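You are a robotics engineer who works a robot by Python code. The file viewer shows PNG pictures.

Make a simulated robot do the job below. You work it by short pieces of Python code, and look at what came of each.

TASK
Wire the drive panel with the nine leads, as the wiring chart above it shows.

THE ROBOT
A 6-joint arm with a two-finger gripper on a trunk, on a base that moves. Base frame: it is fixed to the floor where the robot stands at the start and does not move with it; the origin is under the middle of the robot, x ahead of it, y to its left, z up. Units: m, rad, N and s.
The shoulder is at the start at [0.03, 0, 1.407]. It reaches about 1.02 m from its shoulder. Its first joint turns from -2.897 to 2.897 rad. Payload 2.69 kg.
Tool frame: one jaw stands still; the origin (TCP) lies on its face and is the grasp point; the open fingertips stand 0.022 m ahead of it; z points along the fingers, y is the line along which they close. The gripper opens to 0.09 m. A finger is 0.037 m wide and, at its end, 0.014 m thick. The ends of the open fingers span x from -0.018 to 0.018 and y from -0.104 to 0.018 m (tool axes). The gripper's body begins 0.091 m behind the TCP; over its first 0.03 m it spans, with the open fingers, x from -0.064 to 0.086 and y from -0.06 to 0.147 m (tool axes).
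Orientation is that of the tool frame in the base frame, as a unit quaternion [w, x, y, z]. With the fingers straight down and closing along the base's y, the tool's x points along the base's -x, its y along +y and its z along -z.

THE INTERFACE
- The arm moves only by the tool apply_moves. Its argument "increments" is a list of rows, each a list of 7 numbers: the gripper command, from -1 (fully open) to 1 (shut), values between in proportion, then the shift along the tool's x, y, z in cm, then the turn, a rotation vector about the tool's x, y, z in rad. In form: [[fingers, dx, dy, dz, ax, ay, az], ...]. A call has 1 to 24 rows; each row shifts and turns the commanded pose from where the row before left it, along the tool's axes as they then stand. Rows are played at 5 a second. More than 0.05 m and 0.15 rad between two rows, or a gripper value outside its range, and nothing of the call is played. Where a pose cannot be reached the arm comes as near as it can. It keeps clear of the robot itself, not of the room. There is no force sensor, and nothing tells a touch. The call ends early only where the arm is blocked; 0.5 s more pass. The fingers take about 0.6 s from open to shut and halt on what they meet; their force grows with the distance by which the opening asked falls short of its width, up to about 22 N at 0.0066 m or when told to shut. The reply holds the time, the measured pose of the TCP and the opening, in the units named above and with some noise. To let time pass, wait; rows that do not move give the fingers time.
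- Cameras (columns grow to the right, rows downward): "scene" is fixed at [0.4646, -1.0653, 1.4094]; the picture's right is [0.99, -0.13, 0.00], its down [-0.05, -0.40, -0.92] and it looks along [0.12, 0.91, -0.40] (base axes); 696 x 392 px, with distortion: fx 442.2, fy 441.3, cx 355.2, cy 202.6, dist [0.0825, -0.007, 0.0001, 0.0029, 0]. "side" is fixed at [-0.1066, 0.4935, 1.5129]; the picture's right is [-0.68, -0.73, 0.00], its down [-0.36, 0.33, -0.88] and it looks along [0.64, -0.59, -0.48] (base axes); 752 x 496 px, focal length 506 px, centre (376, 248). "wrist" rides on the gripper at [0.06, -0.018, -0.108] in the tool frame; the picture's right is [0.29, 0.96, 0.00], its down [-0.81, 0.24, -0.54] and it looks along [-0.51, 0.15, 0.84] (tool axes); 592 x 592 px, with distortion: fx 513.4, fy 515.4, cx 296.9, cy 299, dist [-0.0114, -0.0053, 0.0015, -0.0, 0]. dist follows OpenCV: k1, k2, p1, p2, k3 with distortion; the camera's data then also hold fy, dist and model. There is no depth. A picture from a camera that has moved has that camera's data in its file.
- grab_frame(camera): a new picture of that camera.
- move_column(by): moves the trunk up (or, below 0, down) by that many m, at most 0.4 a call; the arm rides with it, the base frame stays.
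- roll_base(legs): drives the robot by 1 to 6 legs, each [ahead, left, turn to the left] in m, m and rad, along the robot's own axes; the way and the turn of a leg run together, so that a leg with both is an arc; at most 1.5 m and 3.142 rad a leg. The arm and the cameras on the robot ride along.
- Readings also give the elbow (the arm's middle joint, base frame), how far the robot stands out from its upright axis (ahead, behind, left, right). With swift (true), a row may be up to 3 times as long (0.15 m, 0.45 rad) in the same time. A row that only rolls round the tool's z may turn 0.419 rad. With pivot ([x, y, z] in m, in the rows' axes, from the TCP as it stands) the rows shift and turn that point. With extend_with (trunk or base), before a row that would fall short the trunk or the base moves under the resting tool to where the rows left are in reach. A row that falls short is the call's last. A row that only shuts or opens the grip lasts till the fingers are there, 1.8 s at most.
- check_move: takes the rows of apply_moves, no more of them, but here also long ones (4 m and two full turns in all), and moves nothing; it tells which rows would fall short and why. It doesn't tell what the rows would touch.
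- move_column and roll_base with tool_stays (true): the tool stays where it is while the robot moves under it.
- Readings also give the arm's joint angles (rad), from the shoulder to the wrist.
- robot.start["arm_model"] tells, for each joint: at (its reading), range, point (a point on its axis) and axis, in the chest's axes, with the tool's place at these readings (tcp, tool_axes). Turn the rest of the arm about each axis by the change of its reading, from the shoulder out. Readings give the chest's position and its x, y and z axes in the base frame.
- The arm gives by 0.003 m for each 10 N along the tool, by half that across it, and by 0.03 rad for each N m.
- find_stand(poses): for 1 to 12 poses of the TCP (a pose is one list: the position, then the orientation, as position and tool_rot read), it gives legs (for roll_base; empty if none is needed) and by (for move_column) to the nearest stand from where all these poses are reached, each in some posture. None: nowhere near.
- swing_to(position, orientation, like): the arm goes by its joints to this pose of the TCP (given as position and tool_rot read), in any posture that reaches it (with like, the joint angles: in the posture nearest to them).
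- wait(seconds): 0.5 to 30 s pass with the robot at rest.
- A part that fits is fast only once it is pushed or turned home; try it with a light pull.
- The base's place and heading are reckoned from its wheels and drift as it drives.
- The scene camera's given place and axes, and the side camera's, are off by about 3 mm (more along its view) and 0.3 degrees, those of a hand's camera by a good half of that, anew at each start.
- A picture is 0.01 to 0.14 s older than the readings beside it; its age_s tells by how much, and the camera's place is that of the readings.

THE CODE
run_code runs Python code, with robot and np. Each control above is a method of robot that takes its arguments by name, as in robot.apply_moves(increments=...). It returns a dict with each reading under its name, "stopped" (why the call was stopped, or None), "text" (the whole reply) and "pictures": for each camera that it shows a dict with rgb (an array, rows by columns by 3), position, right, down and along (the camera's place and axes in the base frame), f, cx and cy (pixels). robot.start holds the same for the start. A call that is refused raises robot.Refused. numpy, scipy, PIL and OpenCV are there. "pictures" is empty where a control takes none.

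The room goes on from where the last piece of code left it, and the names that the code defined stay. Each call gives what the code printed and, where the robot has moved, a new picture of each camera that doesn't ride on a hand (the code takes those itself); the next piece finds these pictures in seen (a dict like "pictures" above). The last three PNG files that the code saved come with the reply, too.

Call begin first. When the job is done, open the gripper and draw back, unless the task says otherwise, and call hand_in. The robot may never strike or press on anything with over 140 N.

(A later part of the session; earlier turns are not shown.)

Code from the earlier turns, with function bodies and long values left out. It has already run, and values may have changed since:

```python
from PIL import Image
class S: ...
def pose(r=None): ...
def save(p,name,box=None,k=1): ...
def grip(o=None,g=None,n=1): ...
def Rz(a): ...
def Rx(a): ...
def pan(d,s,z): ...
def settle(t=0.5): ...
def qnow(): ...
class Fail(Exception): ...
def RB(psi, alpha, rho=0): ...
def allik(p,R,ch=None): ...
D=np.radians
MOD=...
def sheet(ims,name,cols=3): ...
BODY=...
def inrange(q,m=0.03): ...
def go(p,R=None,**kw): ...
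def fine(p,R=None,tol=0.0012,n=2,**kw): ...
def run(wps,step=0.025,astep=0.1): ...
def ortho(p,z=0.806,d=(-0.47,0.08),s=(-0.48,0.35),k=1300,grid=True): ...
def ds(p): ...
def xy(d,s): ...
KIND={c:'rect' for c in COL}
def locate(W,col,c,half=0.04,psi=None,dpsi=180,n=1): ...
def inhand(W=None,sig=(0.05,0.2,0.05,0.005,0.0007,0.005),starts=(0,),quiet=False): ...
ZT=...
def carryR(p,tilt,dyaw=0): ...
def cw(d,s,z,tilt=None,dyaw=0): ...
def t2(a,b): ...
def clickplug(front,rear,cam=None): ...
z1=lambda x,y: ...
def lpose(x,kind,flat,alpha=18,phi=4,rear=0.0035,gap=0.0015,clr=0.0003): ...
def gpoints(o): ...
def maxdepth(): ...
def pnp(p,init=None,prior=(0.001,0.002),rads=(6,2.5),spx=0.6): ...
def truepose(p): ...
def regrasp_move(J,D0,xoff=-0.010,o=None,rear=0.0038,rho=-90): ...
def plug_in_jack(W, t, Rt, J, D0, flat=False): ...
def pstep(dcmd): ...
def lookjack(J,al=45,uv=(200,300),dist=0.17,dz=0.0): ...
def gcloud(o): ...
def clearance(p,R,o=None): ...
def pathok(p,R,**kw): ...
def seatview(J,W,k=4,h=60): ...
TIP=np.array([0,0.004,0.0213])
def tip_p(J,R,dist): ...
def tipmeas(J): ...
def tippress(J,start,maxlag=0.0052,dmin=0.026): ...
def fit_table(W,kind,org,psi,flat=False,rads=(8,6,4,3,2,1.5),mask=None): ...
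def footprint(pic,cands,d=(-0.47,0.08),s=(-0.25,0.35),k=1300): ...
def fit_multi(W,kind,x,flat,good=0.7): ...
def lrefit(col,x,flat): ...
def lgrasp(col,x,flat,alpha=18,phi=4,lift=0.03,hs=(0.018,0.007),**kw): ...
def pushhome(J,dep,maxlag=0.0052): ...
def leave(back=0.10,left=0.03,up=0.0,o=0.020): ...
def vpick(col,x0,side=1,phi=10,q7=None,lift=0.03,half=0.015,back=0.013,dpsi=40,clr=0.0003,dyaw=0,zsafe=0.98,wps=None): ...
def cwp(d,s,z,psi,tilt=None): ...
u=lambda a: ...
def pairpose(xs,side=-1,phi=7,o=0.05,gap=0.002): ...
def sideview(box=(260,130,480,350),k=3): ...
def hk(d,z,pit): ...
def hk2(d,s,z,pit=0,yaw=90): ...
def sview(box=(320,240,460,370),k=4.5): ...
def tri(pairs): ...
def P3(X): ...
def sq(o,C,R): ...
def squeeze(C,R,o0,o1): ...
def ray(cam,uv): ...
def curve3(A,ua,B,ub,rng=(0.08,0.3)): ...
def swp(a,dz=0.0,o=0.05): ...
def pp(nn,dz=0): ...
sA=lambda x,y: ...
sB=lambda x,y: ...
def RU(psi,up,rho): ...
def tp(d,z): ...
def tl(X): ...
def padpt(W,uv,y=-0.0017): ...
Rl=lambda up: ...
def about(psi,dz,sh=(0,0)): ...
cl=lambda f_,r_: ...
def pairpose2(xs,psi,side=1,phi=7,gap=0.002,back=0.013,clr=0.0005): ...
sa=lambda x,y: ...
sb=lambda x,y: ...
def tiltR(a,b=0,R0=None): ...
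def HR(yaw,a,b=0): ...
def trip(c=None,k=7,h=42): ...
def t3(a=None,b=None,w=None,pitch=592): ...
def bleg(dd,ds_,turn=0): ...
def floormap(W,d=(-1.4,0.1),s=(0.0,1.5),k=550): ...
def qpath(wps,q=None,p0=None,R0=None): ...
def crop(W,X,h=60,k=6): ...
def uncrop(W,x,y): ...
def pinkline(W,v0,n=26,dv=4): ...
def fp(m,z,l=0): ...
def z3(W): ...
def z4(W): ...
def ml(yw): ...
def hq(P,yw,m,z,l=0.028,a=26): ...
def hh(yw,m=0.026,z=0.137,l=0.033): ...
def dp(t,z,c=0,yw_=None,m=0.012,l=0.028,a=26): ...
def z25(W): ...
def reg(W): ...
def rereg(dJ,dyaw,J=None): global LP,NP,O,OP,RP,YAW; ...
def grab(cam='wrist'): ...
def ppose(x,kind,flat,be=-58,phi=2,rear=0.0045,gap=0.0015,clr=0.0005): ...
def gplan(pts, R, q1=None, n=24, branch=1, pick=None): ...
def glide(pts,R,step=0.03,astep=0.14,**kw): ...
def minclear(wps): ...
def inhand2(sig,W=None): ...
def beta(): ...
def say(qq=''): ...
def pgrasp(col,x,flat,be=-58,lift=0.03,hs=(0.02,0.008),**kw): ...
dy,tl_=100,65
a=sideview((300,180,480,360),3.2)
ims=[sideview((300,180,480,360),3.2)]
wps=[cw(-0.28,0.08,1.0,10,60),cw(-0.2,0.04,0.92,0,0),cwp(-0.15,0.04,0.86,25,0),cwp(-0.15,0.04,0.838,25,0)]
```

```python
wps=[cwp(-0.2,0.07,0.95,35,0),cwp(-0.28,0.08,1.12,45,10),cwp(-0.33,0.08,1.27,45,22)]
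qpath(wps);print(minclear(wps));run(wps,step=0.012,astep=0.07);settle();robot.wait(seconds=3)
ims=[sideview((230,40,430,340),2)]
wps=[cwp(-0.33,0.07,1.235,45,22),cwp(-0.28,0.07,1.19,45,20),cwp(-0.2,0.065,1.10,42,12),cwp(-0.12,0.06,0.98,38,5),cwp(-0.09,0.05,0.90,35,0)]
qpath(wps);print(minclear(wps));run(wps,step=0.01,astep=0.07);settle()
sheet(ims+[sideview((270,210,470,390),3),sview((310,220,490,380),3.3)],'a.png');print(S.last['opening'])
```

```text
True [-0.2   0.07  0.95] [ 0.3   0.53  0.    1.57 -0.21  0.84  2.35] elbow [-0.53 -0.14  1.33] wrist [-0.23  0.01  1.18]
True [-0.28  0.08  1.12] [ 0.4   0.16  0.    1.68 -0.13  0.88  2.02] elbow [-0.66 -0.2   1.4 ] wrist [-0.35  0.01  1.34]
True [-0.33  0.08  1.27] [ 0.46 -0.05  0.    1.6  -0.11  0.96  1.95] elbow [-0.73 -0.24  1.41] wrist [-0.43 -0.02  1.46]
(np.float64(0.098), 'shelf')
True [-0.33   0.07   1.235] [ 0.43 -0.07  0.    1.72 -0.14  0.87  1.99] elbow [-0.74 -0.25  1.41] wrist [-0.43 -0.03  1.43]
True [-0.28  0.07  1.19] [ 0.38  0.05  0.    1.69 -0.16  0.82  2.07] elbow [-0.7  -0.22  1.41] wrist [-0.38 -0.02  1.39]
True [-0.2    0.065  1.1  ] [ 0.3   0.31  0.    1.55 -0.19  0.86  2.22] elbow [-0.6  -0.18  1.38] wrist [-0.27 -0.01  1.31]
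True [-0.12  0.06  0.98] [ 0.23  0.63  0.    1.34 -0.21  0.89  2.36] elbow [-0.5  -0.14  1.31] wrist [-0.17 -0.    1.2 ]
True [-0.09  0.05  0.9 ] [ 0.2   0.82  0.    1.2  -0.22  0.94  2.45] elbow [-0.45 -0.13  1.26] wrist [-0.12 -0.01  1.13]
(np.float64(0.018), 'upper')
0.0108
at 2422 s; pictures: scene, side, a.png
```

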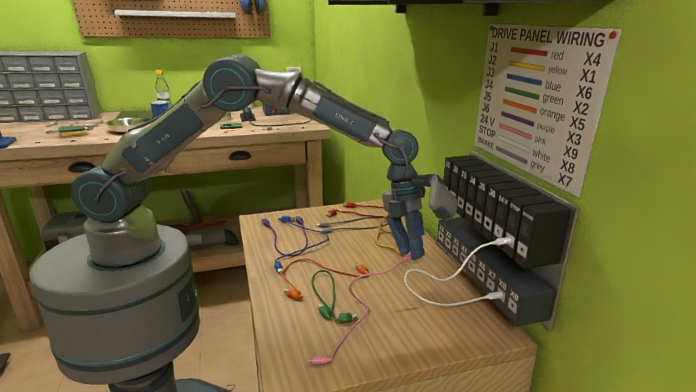

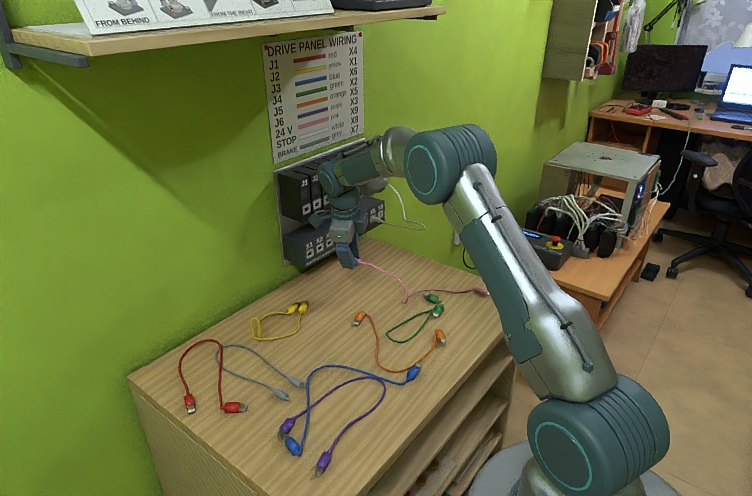

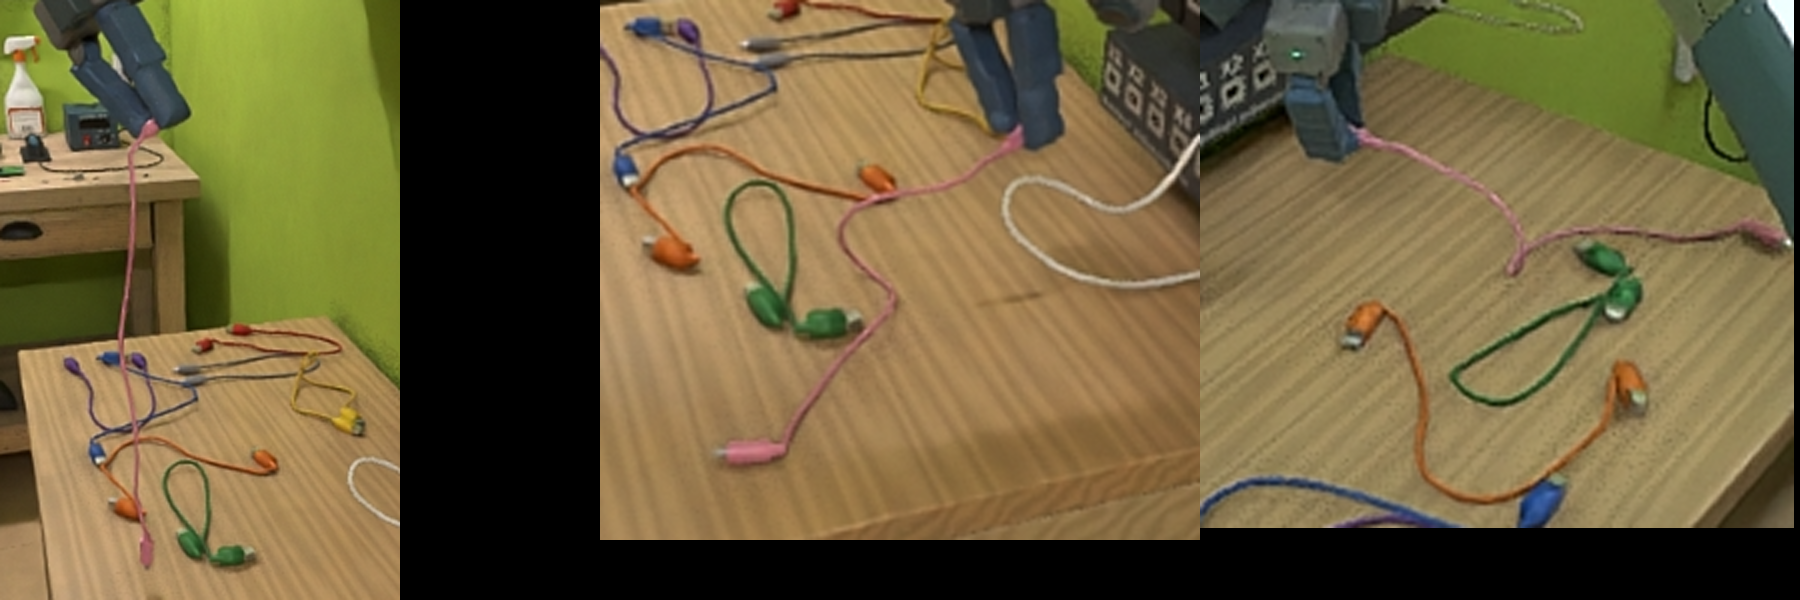

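```python
wps=[cwp(-0.085,0.035,0.86,24,0),cwp(-0.085,0.03,0.84,22,0),cwp(-0.085,0.03,0.8265,22,0)]
print(minclear(wps));run(wps,step=0.005,astep=0.05);settle();print(P3(pose()[0]));ims=[grab()['rgb']]
grip(0.018,n=3);settle();ims.append(grab()['rgb']);grip(0.03,n=2);go(S.cp+[0,0,0.06],step=0.01);settle();W=grab();ims.append(W['rgb']);sheet(ims,'a.png')
```

```text
(np.float64(0.005), 'table')
[-0.0867  0.0296  0.8274]
at 2431 s; pictures: scene, side, a.png
```

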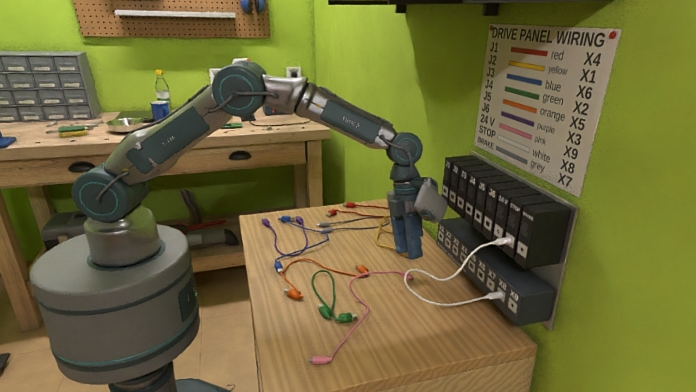

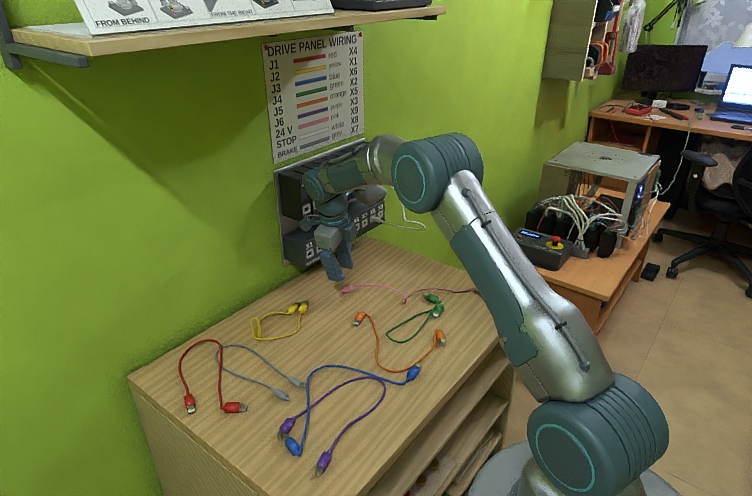

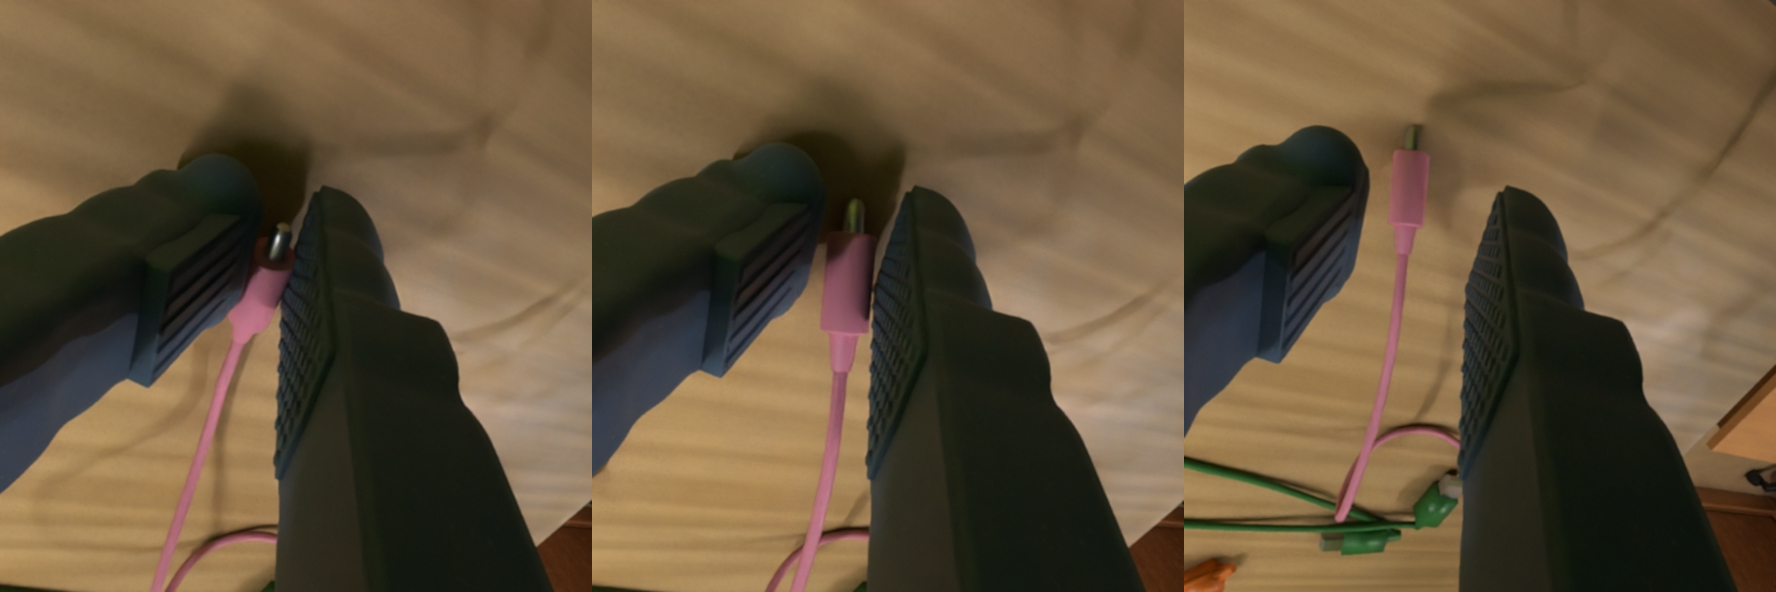

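```python
x0=clickplug((228,152),(223,225),W);x,qq,im=fit_multi(W,'barrel',x0,False);print(ds(x),np.degrees(x[2]),qq)
def lapp(col,x0,flat=False,alpha=18,phi=4,h=0.04,via=None,branch=1,half=0.012,dpsi=30,**kw):
    pg,Rg=lpose(x0,KIND[col],flat,alpha,phi,**kw);grip(0.035);pa=pg+[0,0,h]-0.015*Rg[:,2]
    hi=np.r_[pa[:2]-0.05*Rg[:2,2],max(0.97,pa[2]+0.08)]
    up=np.r_[S.cp[:2],max(S.cp[2],0.93)]
    if np.linalg.norm(up-S.cp)>0.005: go(up,step=0.02)
    glide((via or [])+[hi],Rg,branch=branch);go(pa,step=0.02);settle();W=grab()
    x,flat,im=locate(W,col,x0[:2]-0.013*u(x0[2]),half,x0[2],dpsi)[0];S.W=W;S.im=im
    return x,flat
x,fl=lapp('pink',x,via=[pan(-0.17,0.03,0.96)]);print(qnow())
lgrasp('pink',x,fl,17,4,rear=0.004)
```

```text
[-0.086  0.025] 31.0
[-0.0878  0.0261] 28.602100622968145 (70, 0.58)
pink score 0.91 ds [-0.0861  0.0254] psi 27.2 up [(34, 0.35)]
[0.539 0.826 0.    1.798 1.909 1.028 0.438]
clearances [ 9. 21.  3.  5.]
Traceback (most recent call last):
  File "code281", line 11, in <module>
    lgrasp('pink',x,fl,17,4,rear=0.004)
    ~~~~~~^^^^^^^^^^^^^^^^^^^^^^^^^^^^^
  File "code108", line 20, in lgrasp
    W,x,qq=lrefit(col,x,flat);pg2,Rg=lpose(x,kind,flat,alpha,phi,**kw);mv=np.hypot(*(pg2-pg)[:2]);pg=pg2
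           ~~~~~~^^^^^^^^^^^^
  File "code108", line 10, in lrefit
    if qq[1]<0.4: sheet([im,W['rgb']],'a.png');raise Fail('plug lost %s'%(qq,))
                                               ^^^^^^^^^^^^^^^^^^^^^^^^^^^^^^^^
Fail: plug lost (34, 0.29)
at 2445 s; pictures: scene, side, a.png
```

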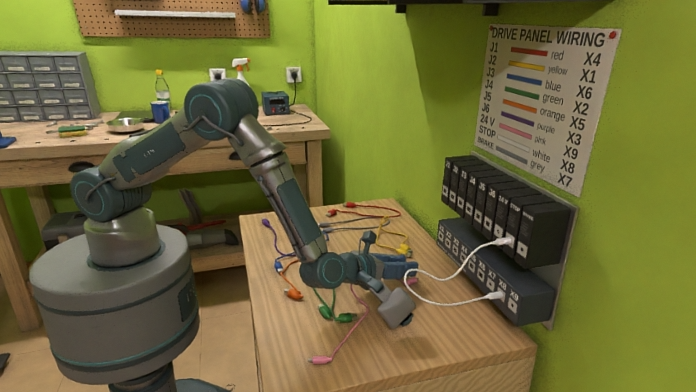

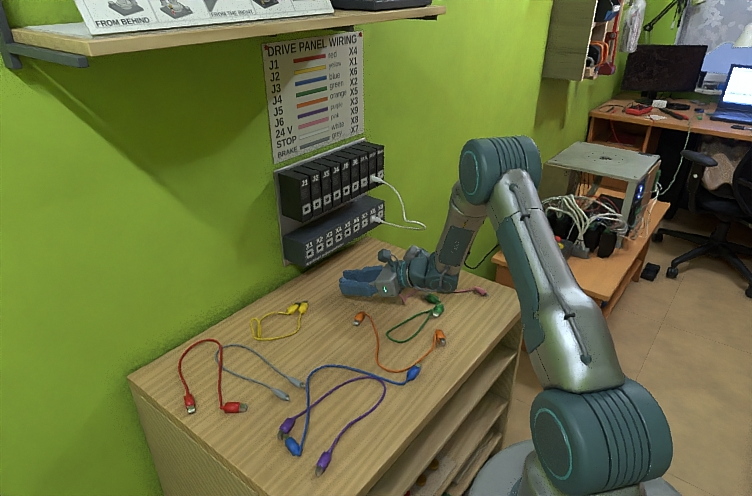

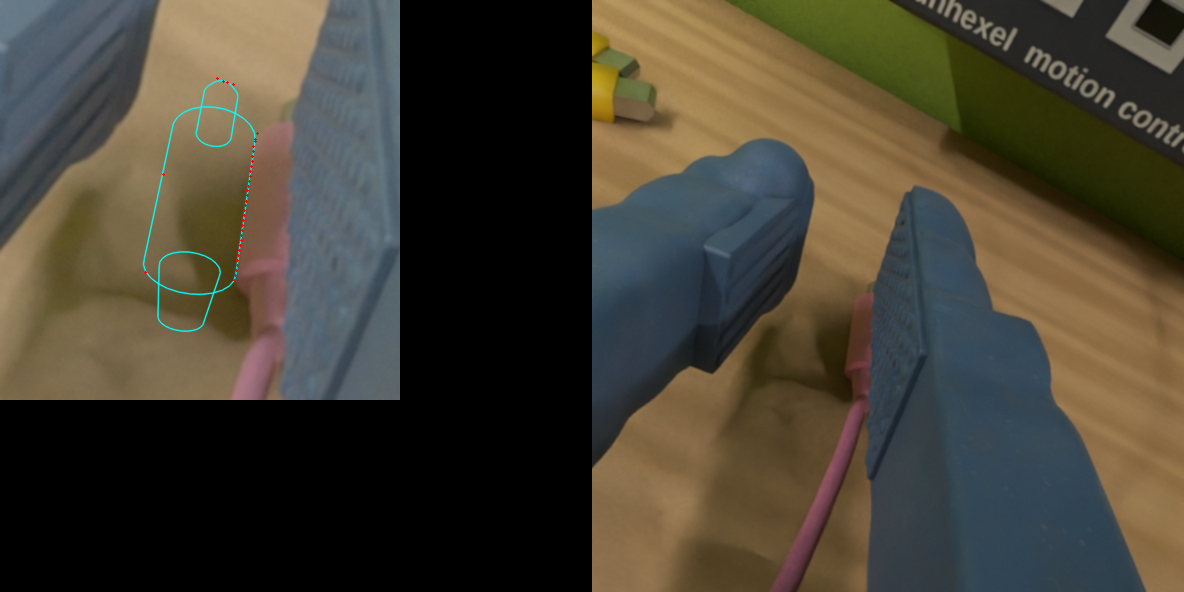

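```python
import inspect
W=grab('wrist'); save(W['rgb'],'w.png') if False else None
```

```text
at 2445 s; pictures: none, as the robot has not moved
```

```python
sc=grab('scene');sd=grab('side')
sheet([W['rgb'],sc['rgb'],sd['rgb']],'a.png',cols=2)
print(MOD['rect'].keys(), {k:(v if np.isscalar(v) else None) for k,v in MOD['rect'].items()}, KIND, BODY)
```

```text
dict_keys(['L', 'T', 'W', 'nl', 'nt', 'nw', 'cl', 'ct', 'cw', 'b0', 'b1', 'bl']) {'L': 0.026, 'T': 0.013, 'W': 0.015, 'nl': 0.013, 'nt': 0.008, 'nw': 0.012, 'cl': 0.003, 'ct': 0.0013, 'cw': 0.0006, 'b0': 0.004, 'b1': 0.003, 'bl': 0.008} {'purple': 'rect', 'yellow': 'rect', 'red': 'rect', 'blue': 'rect', 'green': 'rect', 'orange': 'rect', 'pink': 'barrel', 'white': 'jack', 'grey': 'barrel', 'wood': 'rect', 'wood2': 'rect', 'wood3': 'rect', 'wood4': 'rect', 'grip': 'rect', 'wall': 'rect'} [[-0.043 -0.015 -0.091]
 [-0.043  0.015 -0.091]
 [-0.027 -0.06  -0.091]
 [ 0.027 -0.06  -0.091]
 [-0.072  0.1   -0.138]
 [-0.072  0.14  -0.138]
 [-0.064  0.11  -0.115]
 [-0.025  0.1   -0.092]
 [-0.025  0.14  -0.092]
 [ 0.086 -0.018 -0.11 ]
 [ 0.075 -0.018 -0.091]
 [ 0.075  0.    -0.091]
 [ 0.075 -0.036 -0.091]]
at 2445 s; pictures: a.png
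```

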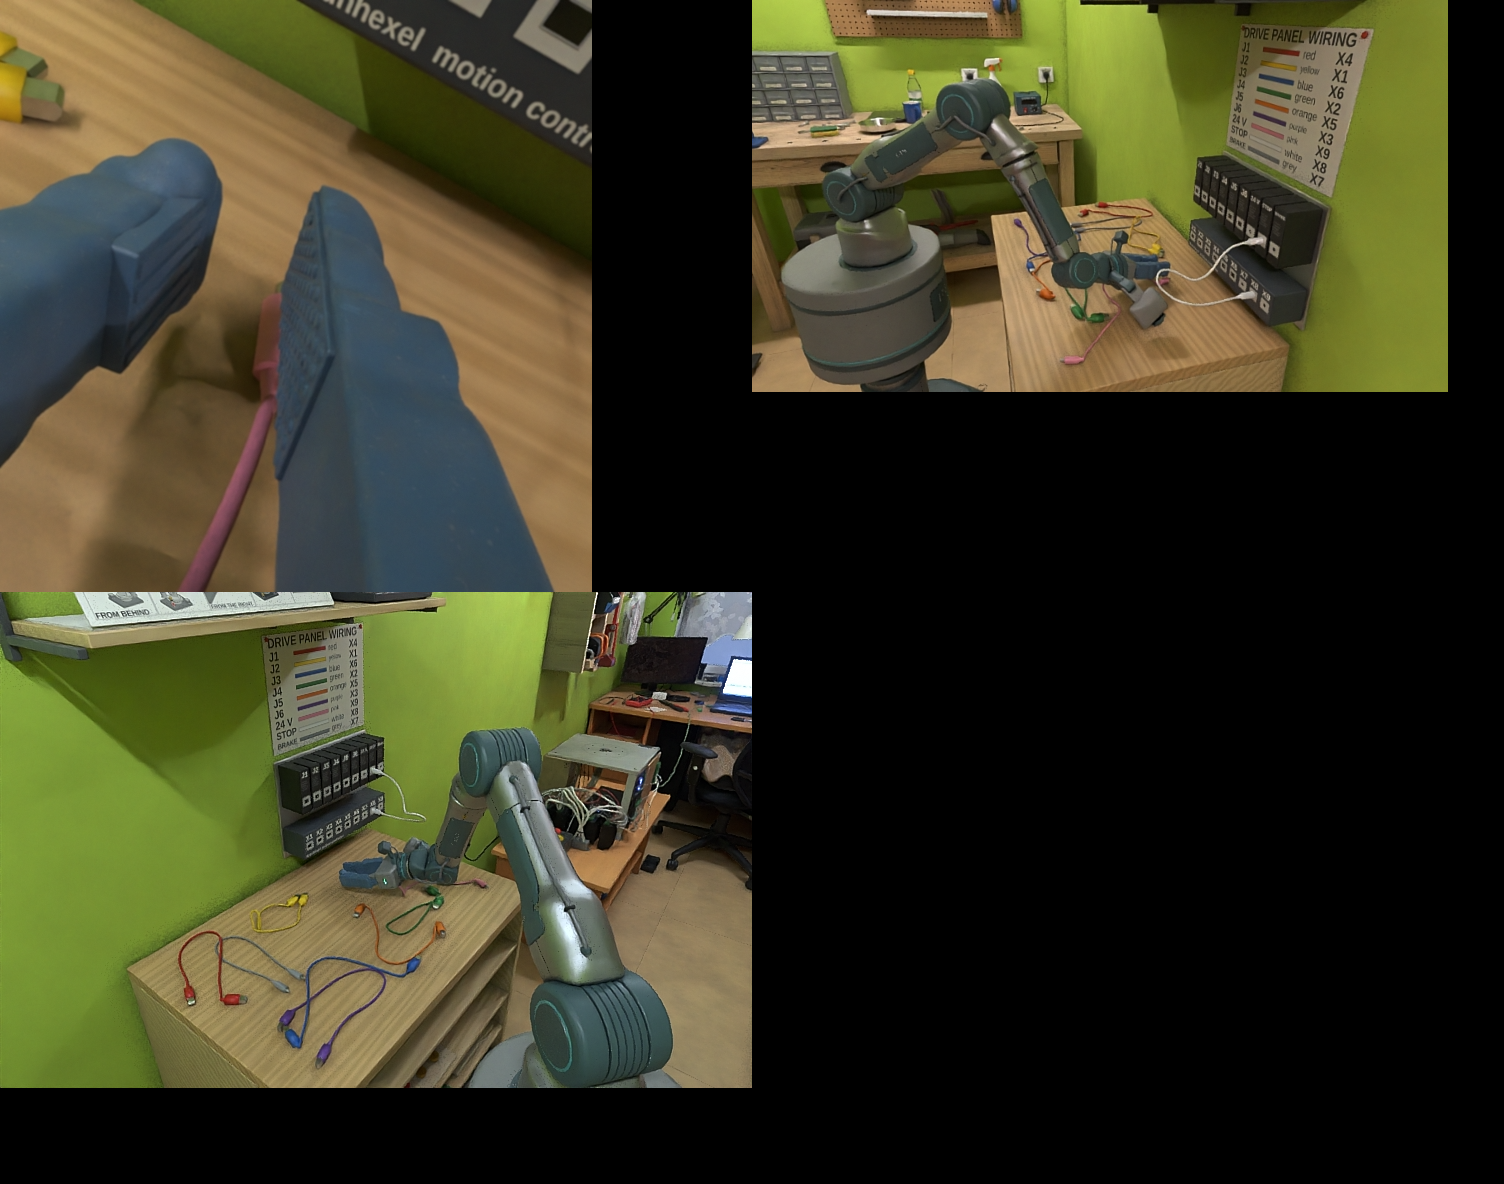

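```python
print(MOD['barrel'],TIP,S.x,ds(np.r_[S.x[:2],0]),P3(S.cp),S.cR.round(2))
```

```text
{'L': 0.0248, 'T': 0.013, 'nl': 0.01, 'nt': 0.0055, 'cl': 0.0015, 'ct': 0.001, 'b0': 0.0043, 'b1': 0.0031, 'bl': 0.008} [0.     0.004  0.0213] [ 0.5637 -0.3889  1.3962] [-0.2842  0.2263] [-0.1019  0.0385  0.8414] [[ 0.23  0.46  0.86]
 [ 0.19 -0.89  0.42]
 [ 0.95  0.07 -0.29]]
at 2445 s; pictures: none, as the robot has not moved
```

```python
grip(0.03)
rt=np.array([np.sin(D(27)),-np.cos(D(27)),0])
go(S.cp+rt*0.012+[0,0,0.004],step=0.008);settle();W=grab()
x,fl,im=locate(W,'pink',xy(-0.081,0.037)-0.013*u(D(27)),0.012,D(27),30)[0]
sheet([im,W['rgb']],'a.png')
```

```text
pink score 0.61 ds [-0.0757  0.0482] psi 27.7 up [(50, 0.89)]
at 2447 s; pictures: scene, side, a.png
```

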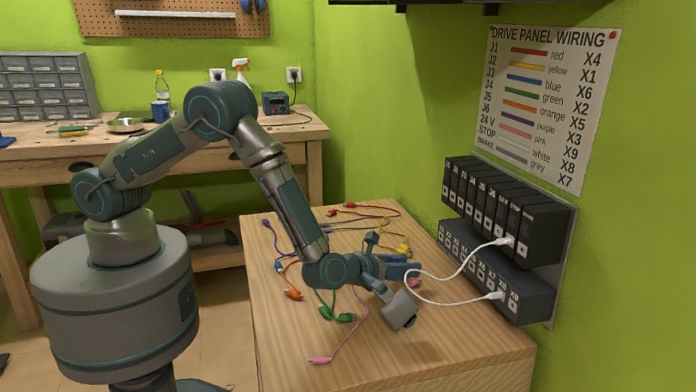

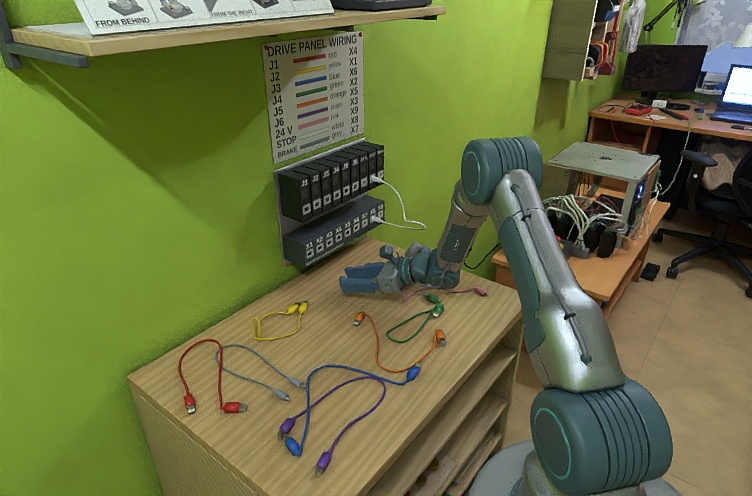

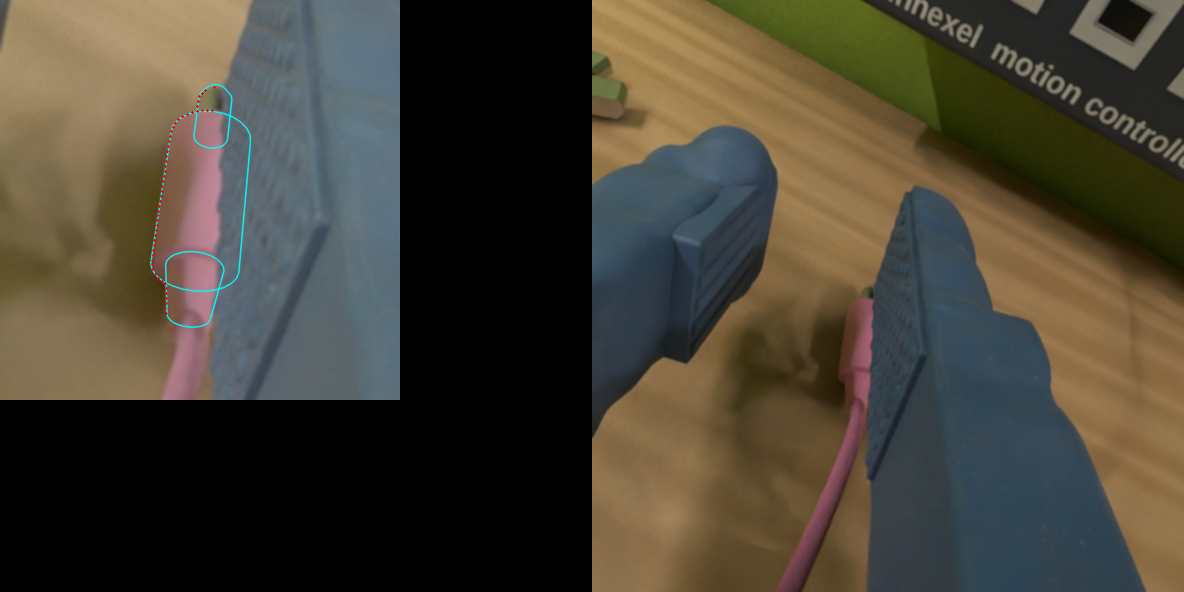

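```python
grip(0.04)
go(S.cp+[0,0,0.025],step=0.008);settle()
go(S.cp+rt*0.012,step=0.008);settle();W=grab()
x,fl,im=locate(W,'pink',xy(-0.078,0.042)-0.013*u(D(27)),0.016,D(27),30)[0]
sheet([im,W['rgb']],'a.png')
```

```text
pink score 0.00 ds [-0.0886  0.0528] psi 2.0 up [(0, 0.0)]
at 2451 s; pictures: scene, side, a.png
```

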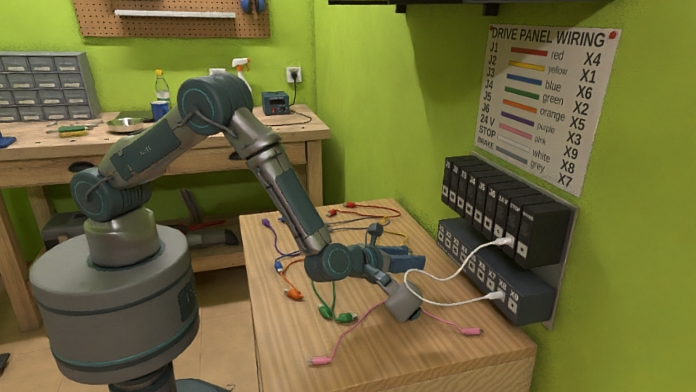

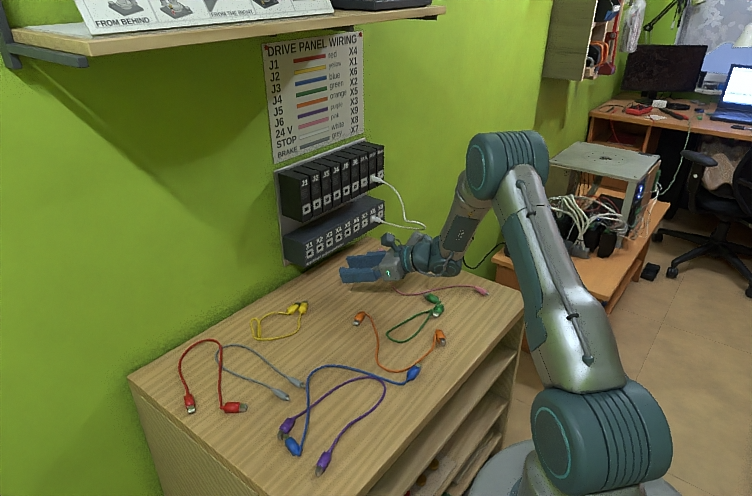

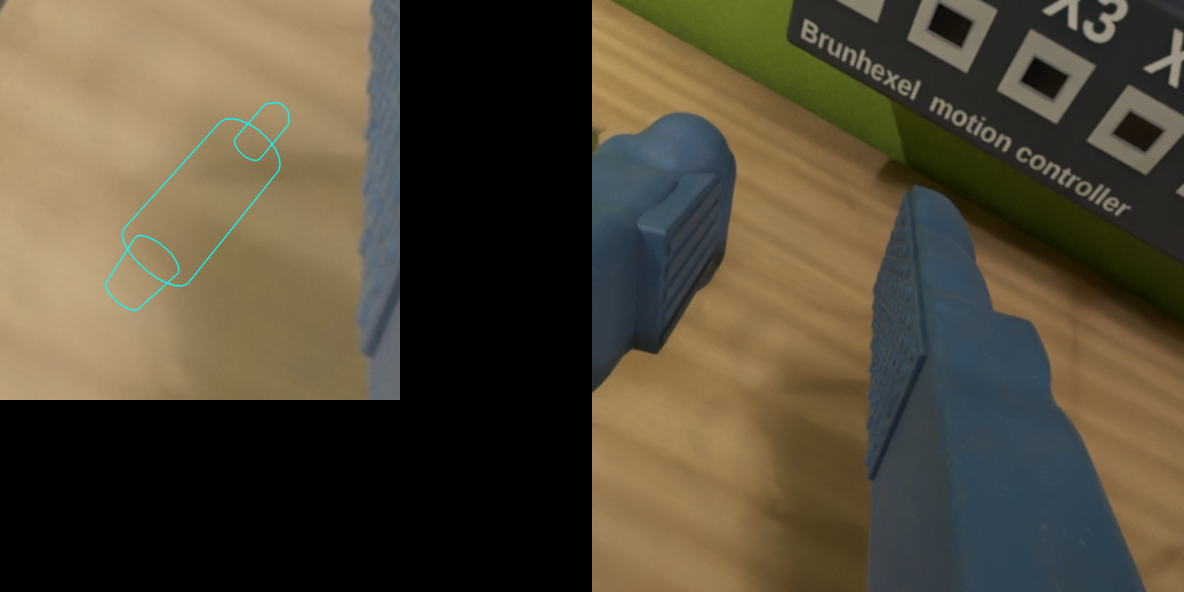

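```python
sc=grab('scene');sd=grab('side')
save(sc,'a.png',(280,250,560,392),4)
Image.fromarray(ortho(sc,d=(-0.47,0.08),s=(-0.15,0.35),k=1600)).save('b.png')
```

```text
at 2451 s; pictures: a.png, b.png
```

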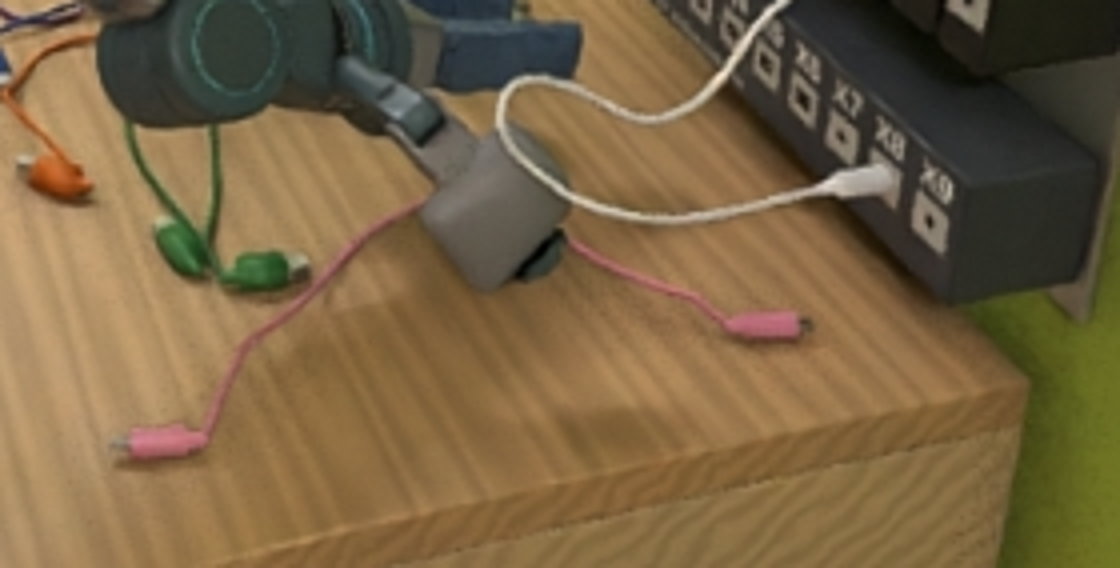

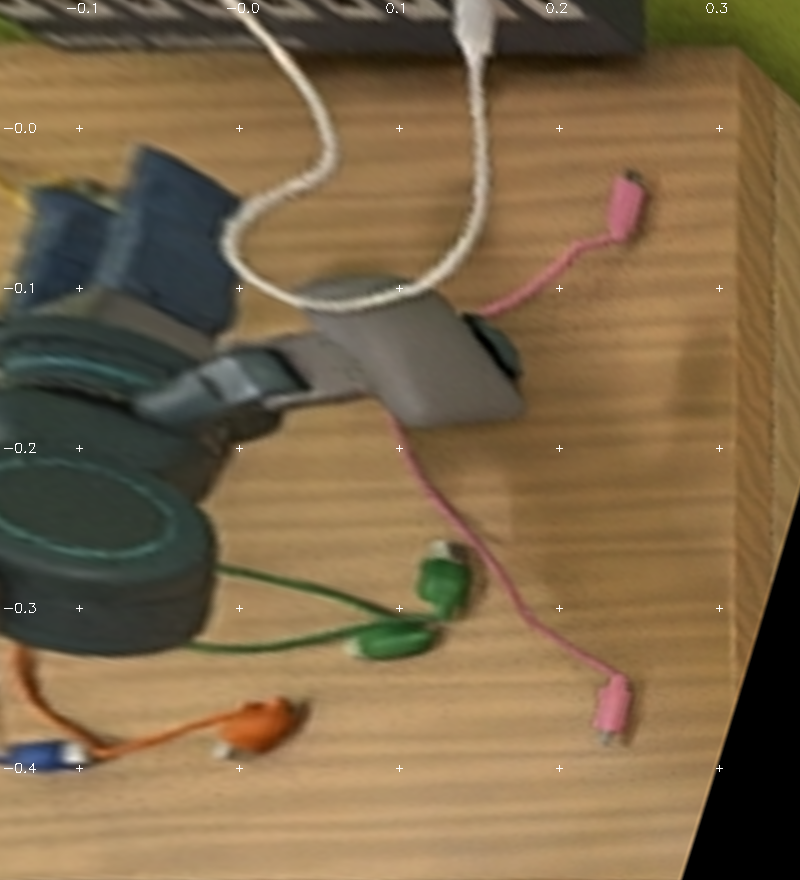

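```python
import linecache
save(sd,'a.png',(340,150,470,280),6)
xA=clickplug((480,331.5),(463,331.5),sc)
for ps in (0,10,20,30,40):
    pg,Rg=lpose(np.r_[xA[:2],D(ps)],'barrel',False,17,4,rear=0.004)
    print(ps,[q.round(2) for q in allik(pg,Rg) if inrange(q,0.03)],clearance(pg,Rg,0.03))
```

```text
[-0.035  0.249] -6.0
0 [array([ 0.6 ,  1.11,  0.  ,  1.31, -0.91, -0.73, -2.65]), array([0.6 , 1.11, 0.  , 1.31, 2.24, 0.73, 0.5 ])] (np.float64(0.00018015165731288807), 'table')
10 [array([ 0.65,  1.18,  0.  ,  1.17, -1.22, -0.83, -2.44]), array([0.65, 1.18, 0.  , 1.17, 1.92, 0.83, 0.7 ])] (np.float64(0.00018015165731288807), 'table')
20 [array([ 0.69,  1.27,  0.  ,  0.96, -1.48, -0.96, -2.25]), array([0.69, 1.27, 0.  , 0.96, 1.67, 0.96, 0.9 ])] (np.float64(0.00018015165731288807), 'table')
30 [array([ 0.71,  1.42,  0.  ,  0.61, -1.69, -1.13, -2.03]), array([0.71, 1.42, 0.  , 0.61, 1.45, 1.13, 1.11])] (np.float64(0.00018015165731288807), 'table')
40 [] (np.float64(0.00018015165731288807), 'table')
at 2451 s; pictures: a.png
```

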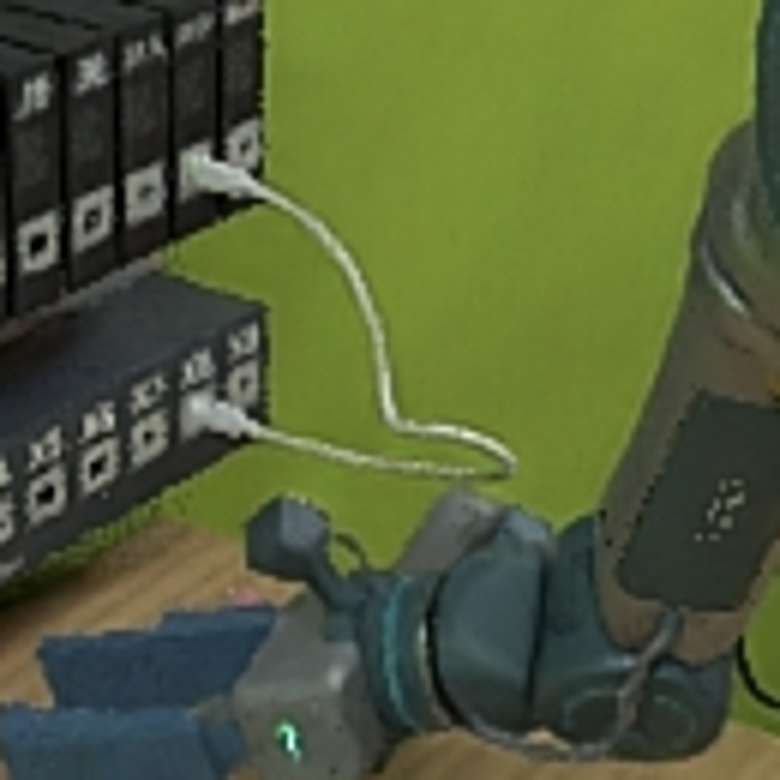

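```python
ub=np.array([(250,185),(310,222),(355,275),(380,350),(392,420),(440,428),(490,443),(514,462),(500,471),(440,473),(370,465),(310,450),(250,428)])/6+[340,150]-0.5
ua=[(498,241),(478,248),(466,262),(455,275),(442,280),(425,274),(411,270),(405,280),(412,295),(428,302),(445,305),(465,302),(487,297)]
WL=curve3(sc,ua,sd,ub,(0.6,1.0))
```

```text
(498, 241) [-0.0255  0.2542  1.0163] 0.6
(478, 248) [-0.0635  0.2513  1.0061] 0.1
(466, 262) [-0.0871  0.2544  0.9821] 0.1
(455, 275) [-0.1039  0.2491  0.9539] 0.1
(442, 280) [-0.121   0.2336  0.9362] 0.1
(425, 274) [-0.1499  0.219   0.9458] 0.1
(411, 270) [-0.1661  0.1909  0.9406] 0.0
(405, 280) [-0.1893  0.2161  0.9378] 0.0
(412, 295) [-0.1865  0.2441  0.9224] 3.7
(428, 302) [-0.1607  0.2591  0.9119] 0.1
(445, 305) [-0.1359  0.2775  0.9133] 0.1
(465, 302) [-0.0816  0.2569  0.8943] 0.1
(487, 297) [-0.0328  0.2543  0.8944] 0.1
at 2451 s; pictures: none, as the robot has not moved
```

```python
x0=np.r_[xA[:2],D(8)]
pg,Rg=lpose(x0,'barrel',False,17,4,rear=0.004);print(P3(pg))
z=pg[2]+0.025
wps=[(pan(-0.12,0.03,0.90),S.cR),(pan(-0.27,0.06,0.93),RB(D(22),D(17),D(-4))),(pan(-0.27,0.34,0.93),RB(D(12),D(17),D(-4))),(pan(-0.22,0.345,z+0.01),Rg),(pan(-0.075,0.345,z),Rg)]
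qpath(wps);print(minclear(wps))
run(wps,step=0.02);settle();W=grab();save(W,'a.png')
```

```text
[-0.0545  0.2554  0.8244]
True [-0.12  0.03  0.9 ] [0.53 0.77 0.   1.84 1.94 1.03 0.44] elbow [-0.51 -0.05  1.27] wrist [-0.34  0.09  0.97]
True [-0.27  0.06  0.93] [0.78 0.57 0.   2.17 1.85 1.13 0.33] elbow [-0.6  -0.05  1.33] wrist [-0.49  0.1   1.  ]
True [-0.27  0.34  0.93] [1.   0.91 0.   1.41 1.6  1.1  0.8 ] elbow [-0.61  0.07  1.23] wrist [-0.5   0.34  1.  ]
True [-0.22   0.345  0.859] [0.92 1.05 0.   1.34 1.75 1.   0.71] elbow [-0.58  0.08  1.18] wrist [-0.45  0.33  0.93]
True [-0.075  0.345  0.849] [0.75 1.27 0.   0.88 1.7  0.83 0.98] elbow [-0.51  0.07  1.09] wrist [-0.3   0.33  0.92]
(np.float64(0.024), 'table')
at 2460 s; pictures: scene, side, a.png
```

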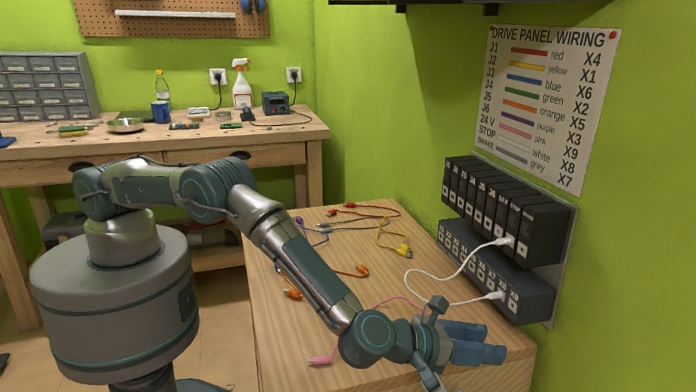

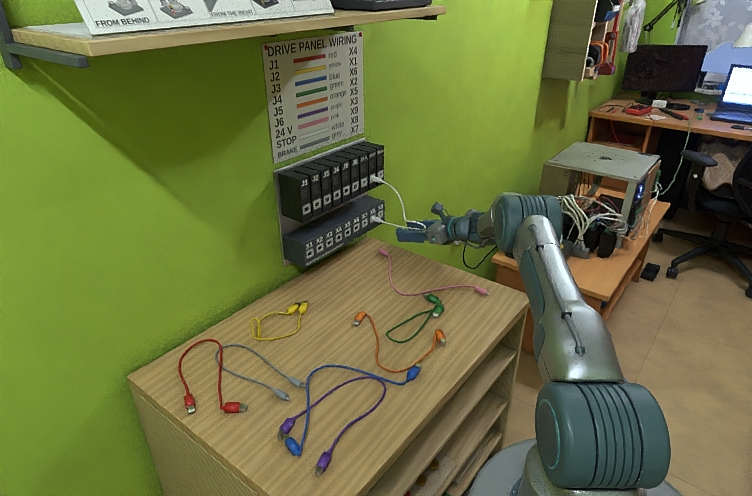

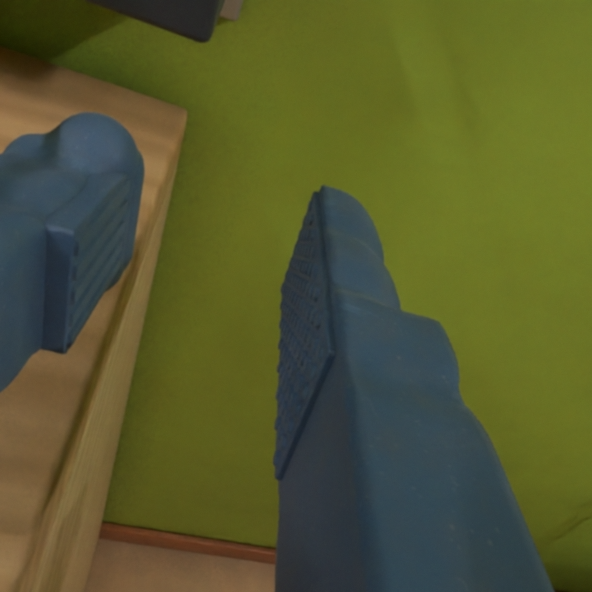

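```python
go(pan(-0.066,0.27,z),step=0.008);settle();W=grab()
x,fl,im=locate(W,'pink',xA[:2]-0.013*u(xA[2]),0.014,xA[2],30)[0]
sheet([im,W['rgb']],'a.png')
```

```text
pink score 0.89 ds [-0.0352  0.2445] psi -5.2 up [(70, 0.65)]
at 2463 s; pictures: scene, side, a.png
```

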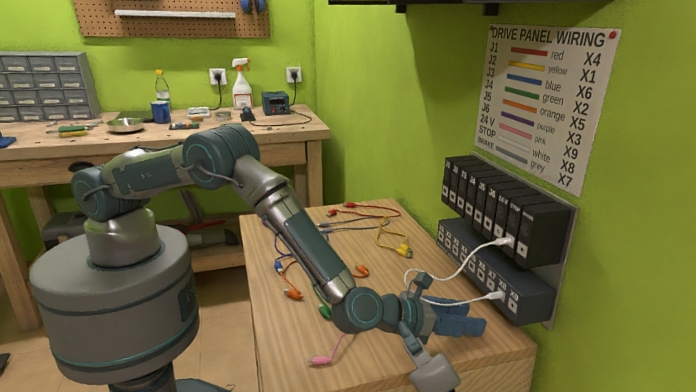

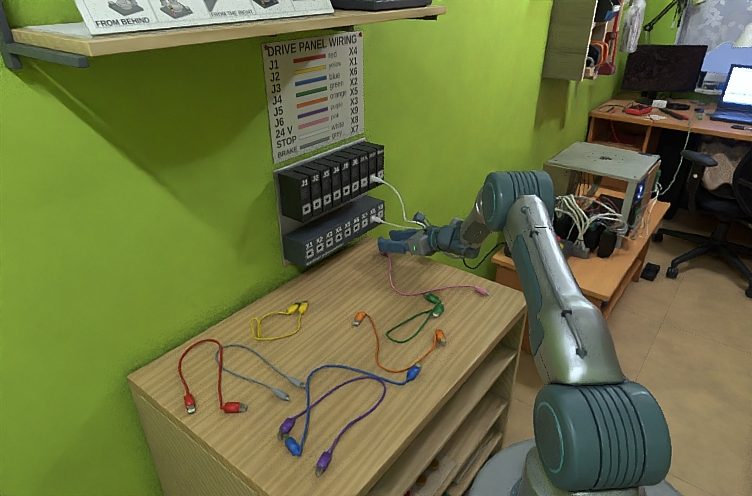

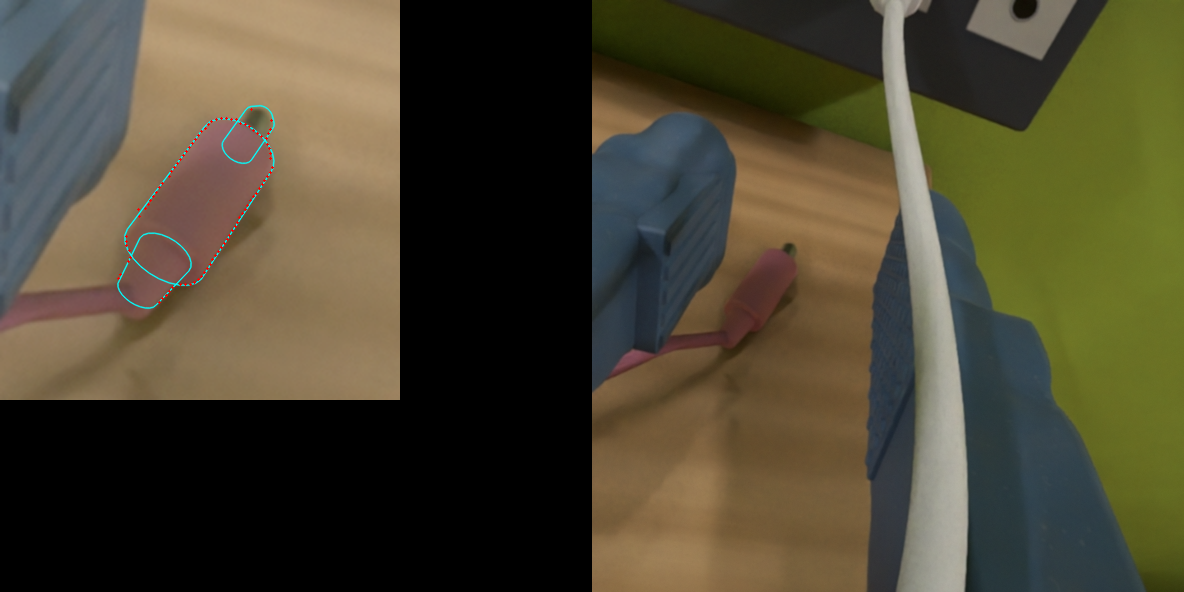

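```python
def lgrasp2(col,x,flat,alpha=18,phi=4,lift=0.03,hs=(0.018,0.007),psi=None,o0=None,**kw):
    kind=KIND[col]
    def xe(x):
        if psi is None: return x
        if psi>=x[2]: return np.r_[x[:2],psi]
        L=MOD[kind]['L'];return np.r_[x[:2]-L*u(x[2])+L*u(psi),psi]
    pg,Rg=lpose(xe(x),kind,flat,alpha,phi,**kw)
    grip(o0 or (0.023 if flat else 0.021)+(0.026*abs(np.sin(psi-x[2])) if psi is not None else 0))
    print('clearances',((BODY@Rg[2]+pg[2]-ZT)*1000).round()[[0,2,4,6]])
    for h in hs:
        fine(pg+[0,0,h],Rg,n=1,step=0.01)
        for j in range(2):
            W,x,qq=lrefit(col,x,flat);pg2,Rg=lpose(xe(x),kind,flat,alpha,phi,**kw);mv=np.hypot(*(pg2-pg)[:2]);pg=pg2
            print(' h',h,qq,'moved %.1f'%(mv*1000),'psi %.1f'%np.degrees(x[2]))
            if mv<0.003: break
            fine(pg+[0,0,h],Rg,n=1,step=0.008)
    for i in range(4):
        if i or not hs: W,x,qq=lrefit(col,x,flat)
        pg2,Rg2=lpose(xe(x),kind,flat,alpha,phi,**kw)
        e=pg2-W['tcp'];print(' refit',qq,'need',(e*1000).round(1),'psi %.1f'%np.degrees(x[2]))
        if i>0 and np.hypot(*e[:2])<0.0012: break
        if i==3: break
        go(S.cp+e*[1,1,1 if i==0 else 0],Rg2,step=0.005);Rg=Rg2;settle()
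    if e[2]<-0.002: raise Fail('descent blocked')
    o=grip(g=1,n=2);pm,Rm=W['tcp'],W['R'];x=xe(x)
    S.held=dict(col=col,x=x,p=S.cp.copy(),R=S.cR.copy())
    Rh0=Rm.T@Rz(x[2])@(Rx(np.pi/2) if flat else np.eye(3));th0=Rm.T@(np.r_[x[:2],ZT+(0.0075 if kind=='rect' and not flat else 0.0065)]-pm)
    th0[1]=-0.0070 if flat else -0.0061
    S.Rh,S.th,S.kind,S.flat=Rh0,th0,kind,flat;S.Rh0,S.th0=Rh0,th0
    print('expected',(th0*1000).round(1),'alpha %.1f'%np.degrees(np.arctan2(Rh0[0,0],Rh0[2,0])))
    go(S.cp+[0,0,lift],step=0.01);settle();print('opening',o,S.last['opening'],'q',qnow().round(2))
    im=inhand(sig=(0.05,0.03,0.05,0.0015,0.0007,0.001));sheet([S.im,im,S.W['rgb']],'a.png');print('maxdepth %.1f'%(maxdepth()*1000))
    if S.last['opening']<0.009: raise Fail('bad grip')
lgrasp2('pink',x,False,16,4,lift=0.015,hs=(0.016,0.007),psi=D(7),rear=0.004)
```

```text
clearances [ 7. 19. -0.  2.]
 h 0.016 (84, 0.74) moved 0.8 psi -5.0
 h 0.007 (93, 0.8) moved 0.7 psi -4.9
 refit (93, 0.8) need [ 1.3  0.1 -8. ] psi -4.9
 refit (94, 0.8) need [-0.3 -0.1  0.7] psi -5.0
expected [-10.4  -6.1  23. ] alpha 16.4
opening 0.011 0.011 q [0.63 1.11 0.   1.27 2.05 0.8  0.62]
in hand (45, 0.92) [-11.2  -6.4  22.5] alpha 14.9 side -2.3 roll 3.8 open 0.011
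maxdepth 3.2
at 2472 s; pictures: scene, side, a.png
```

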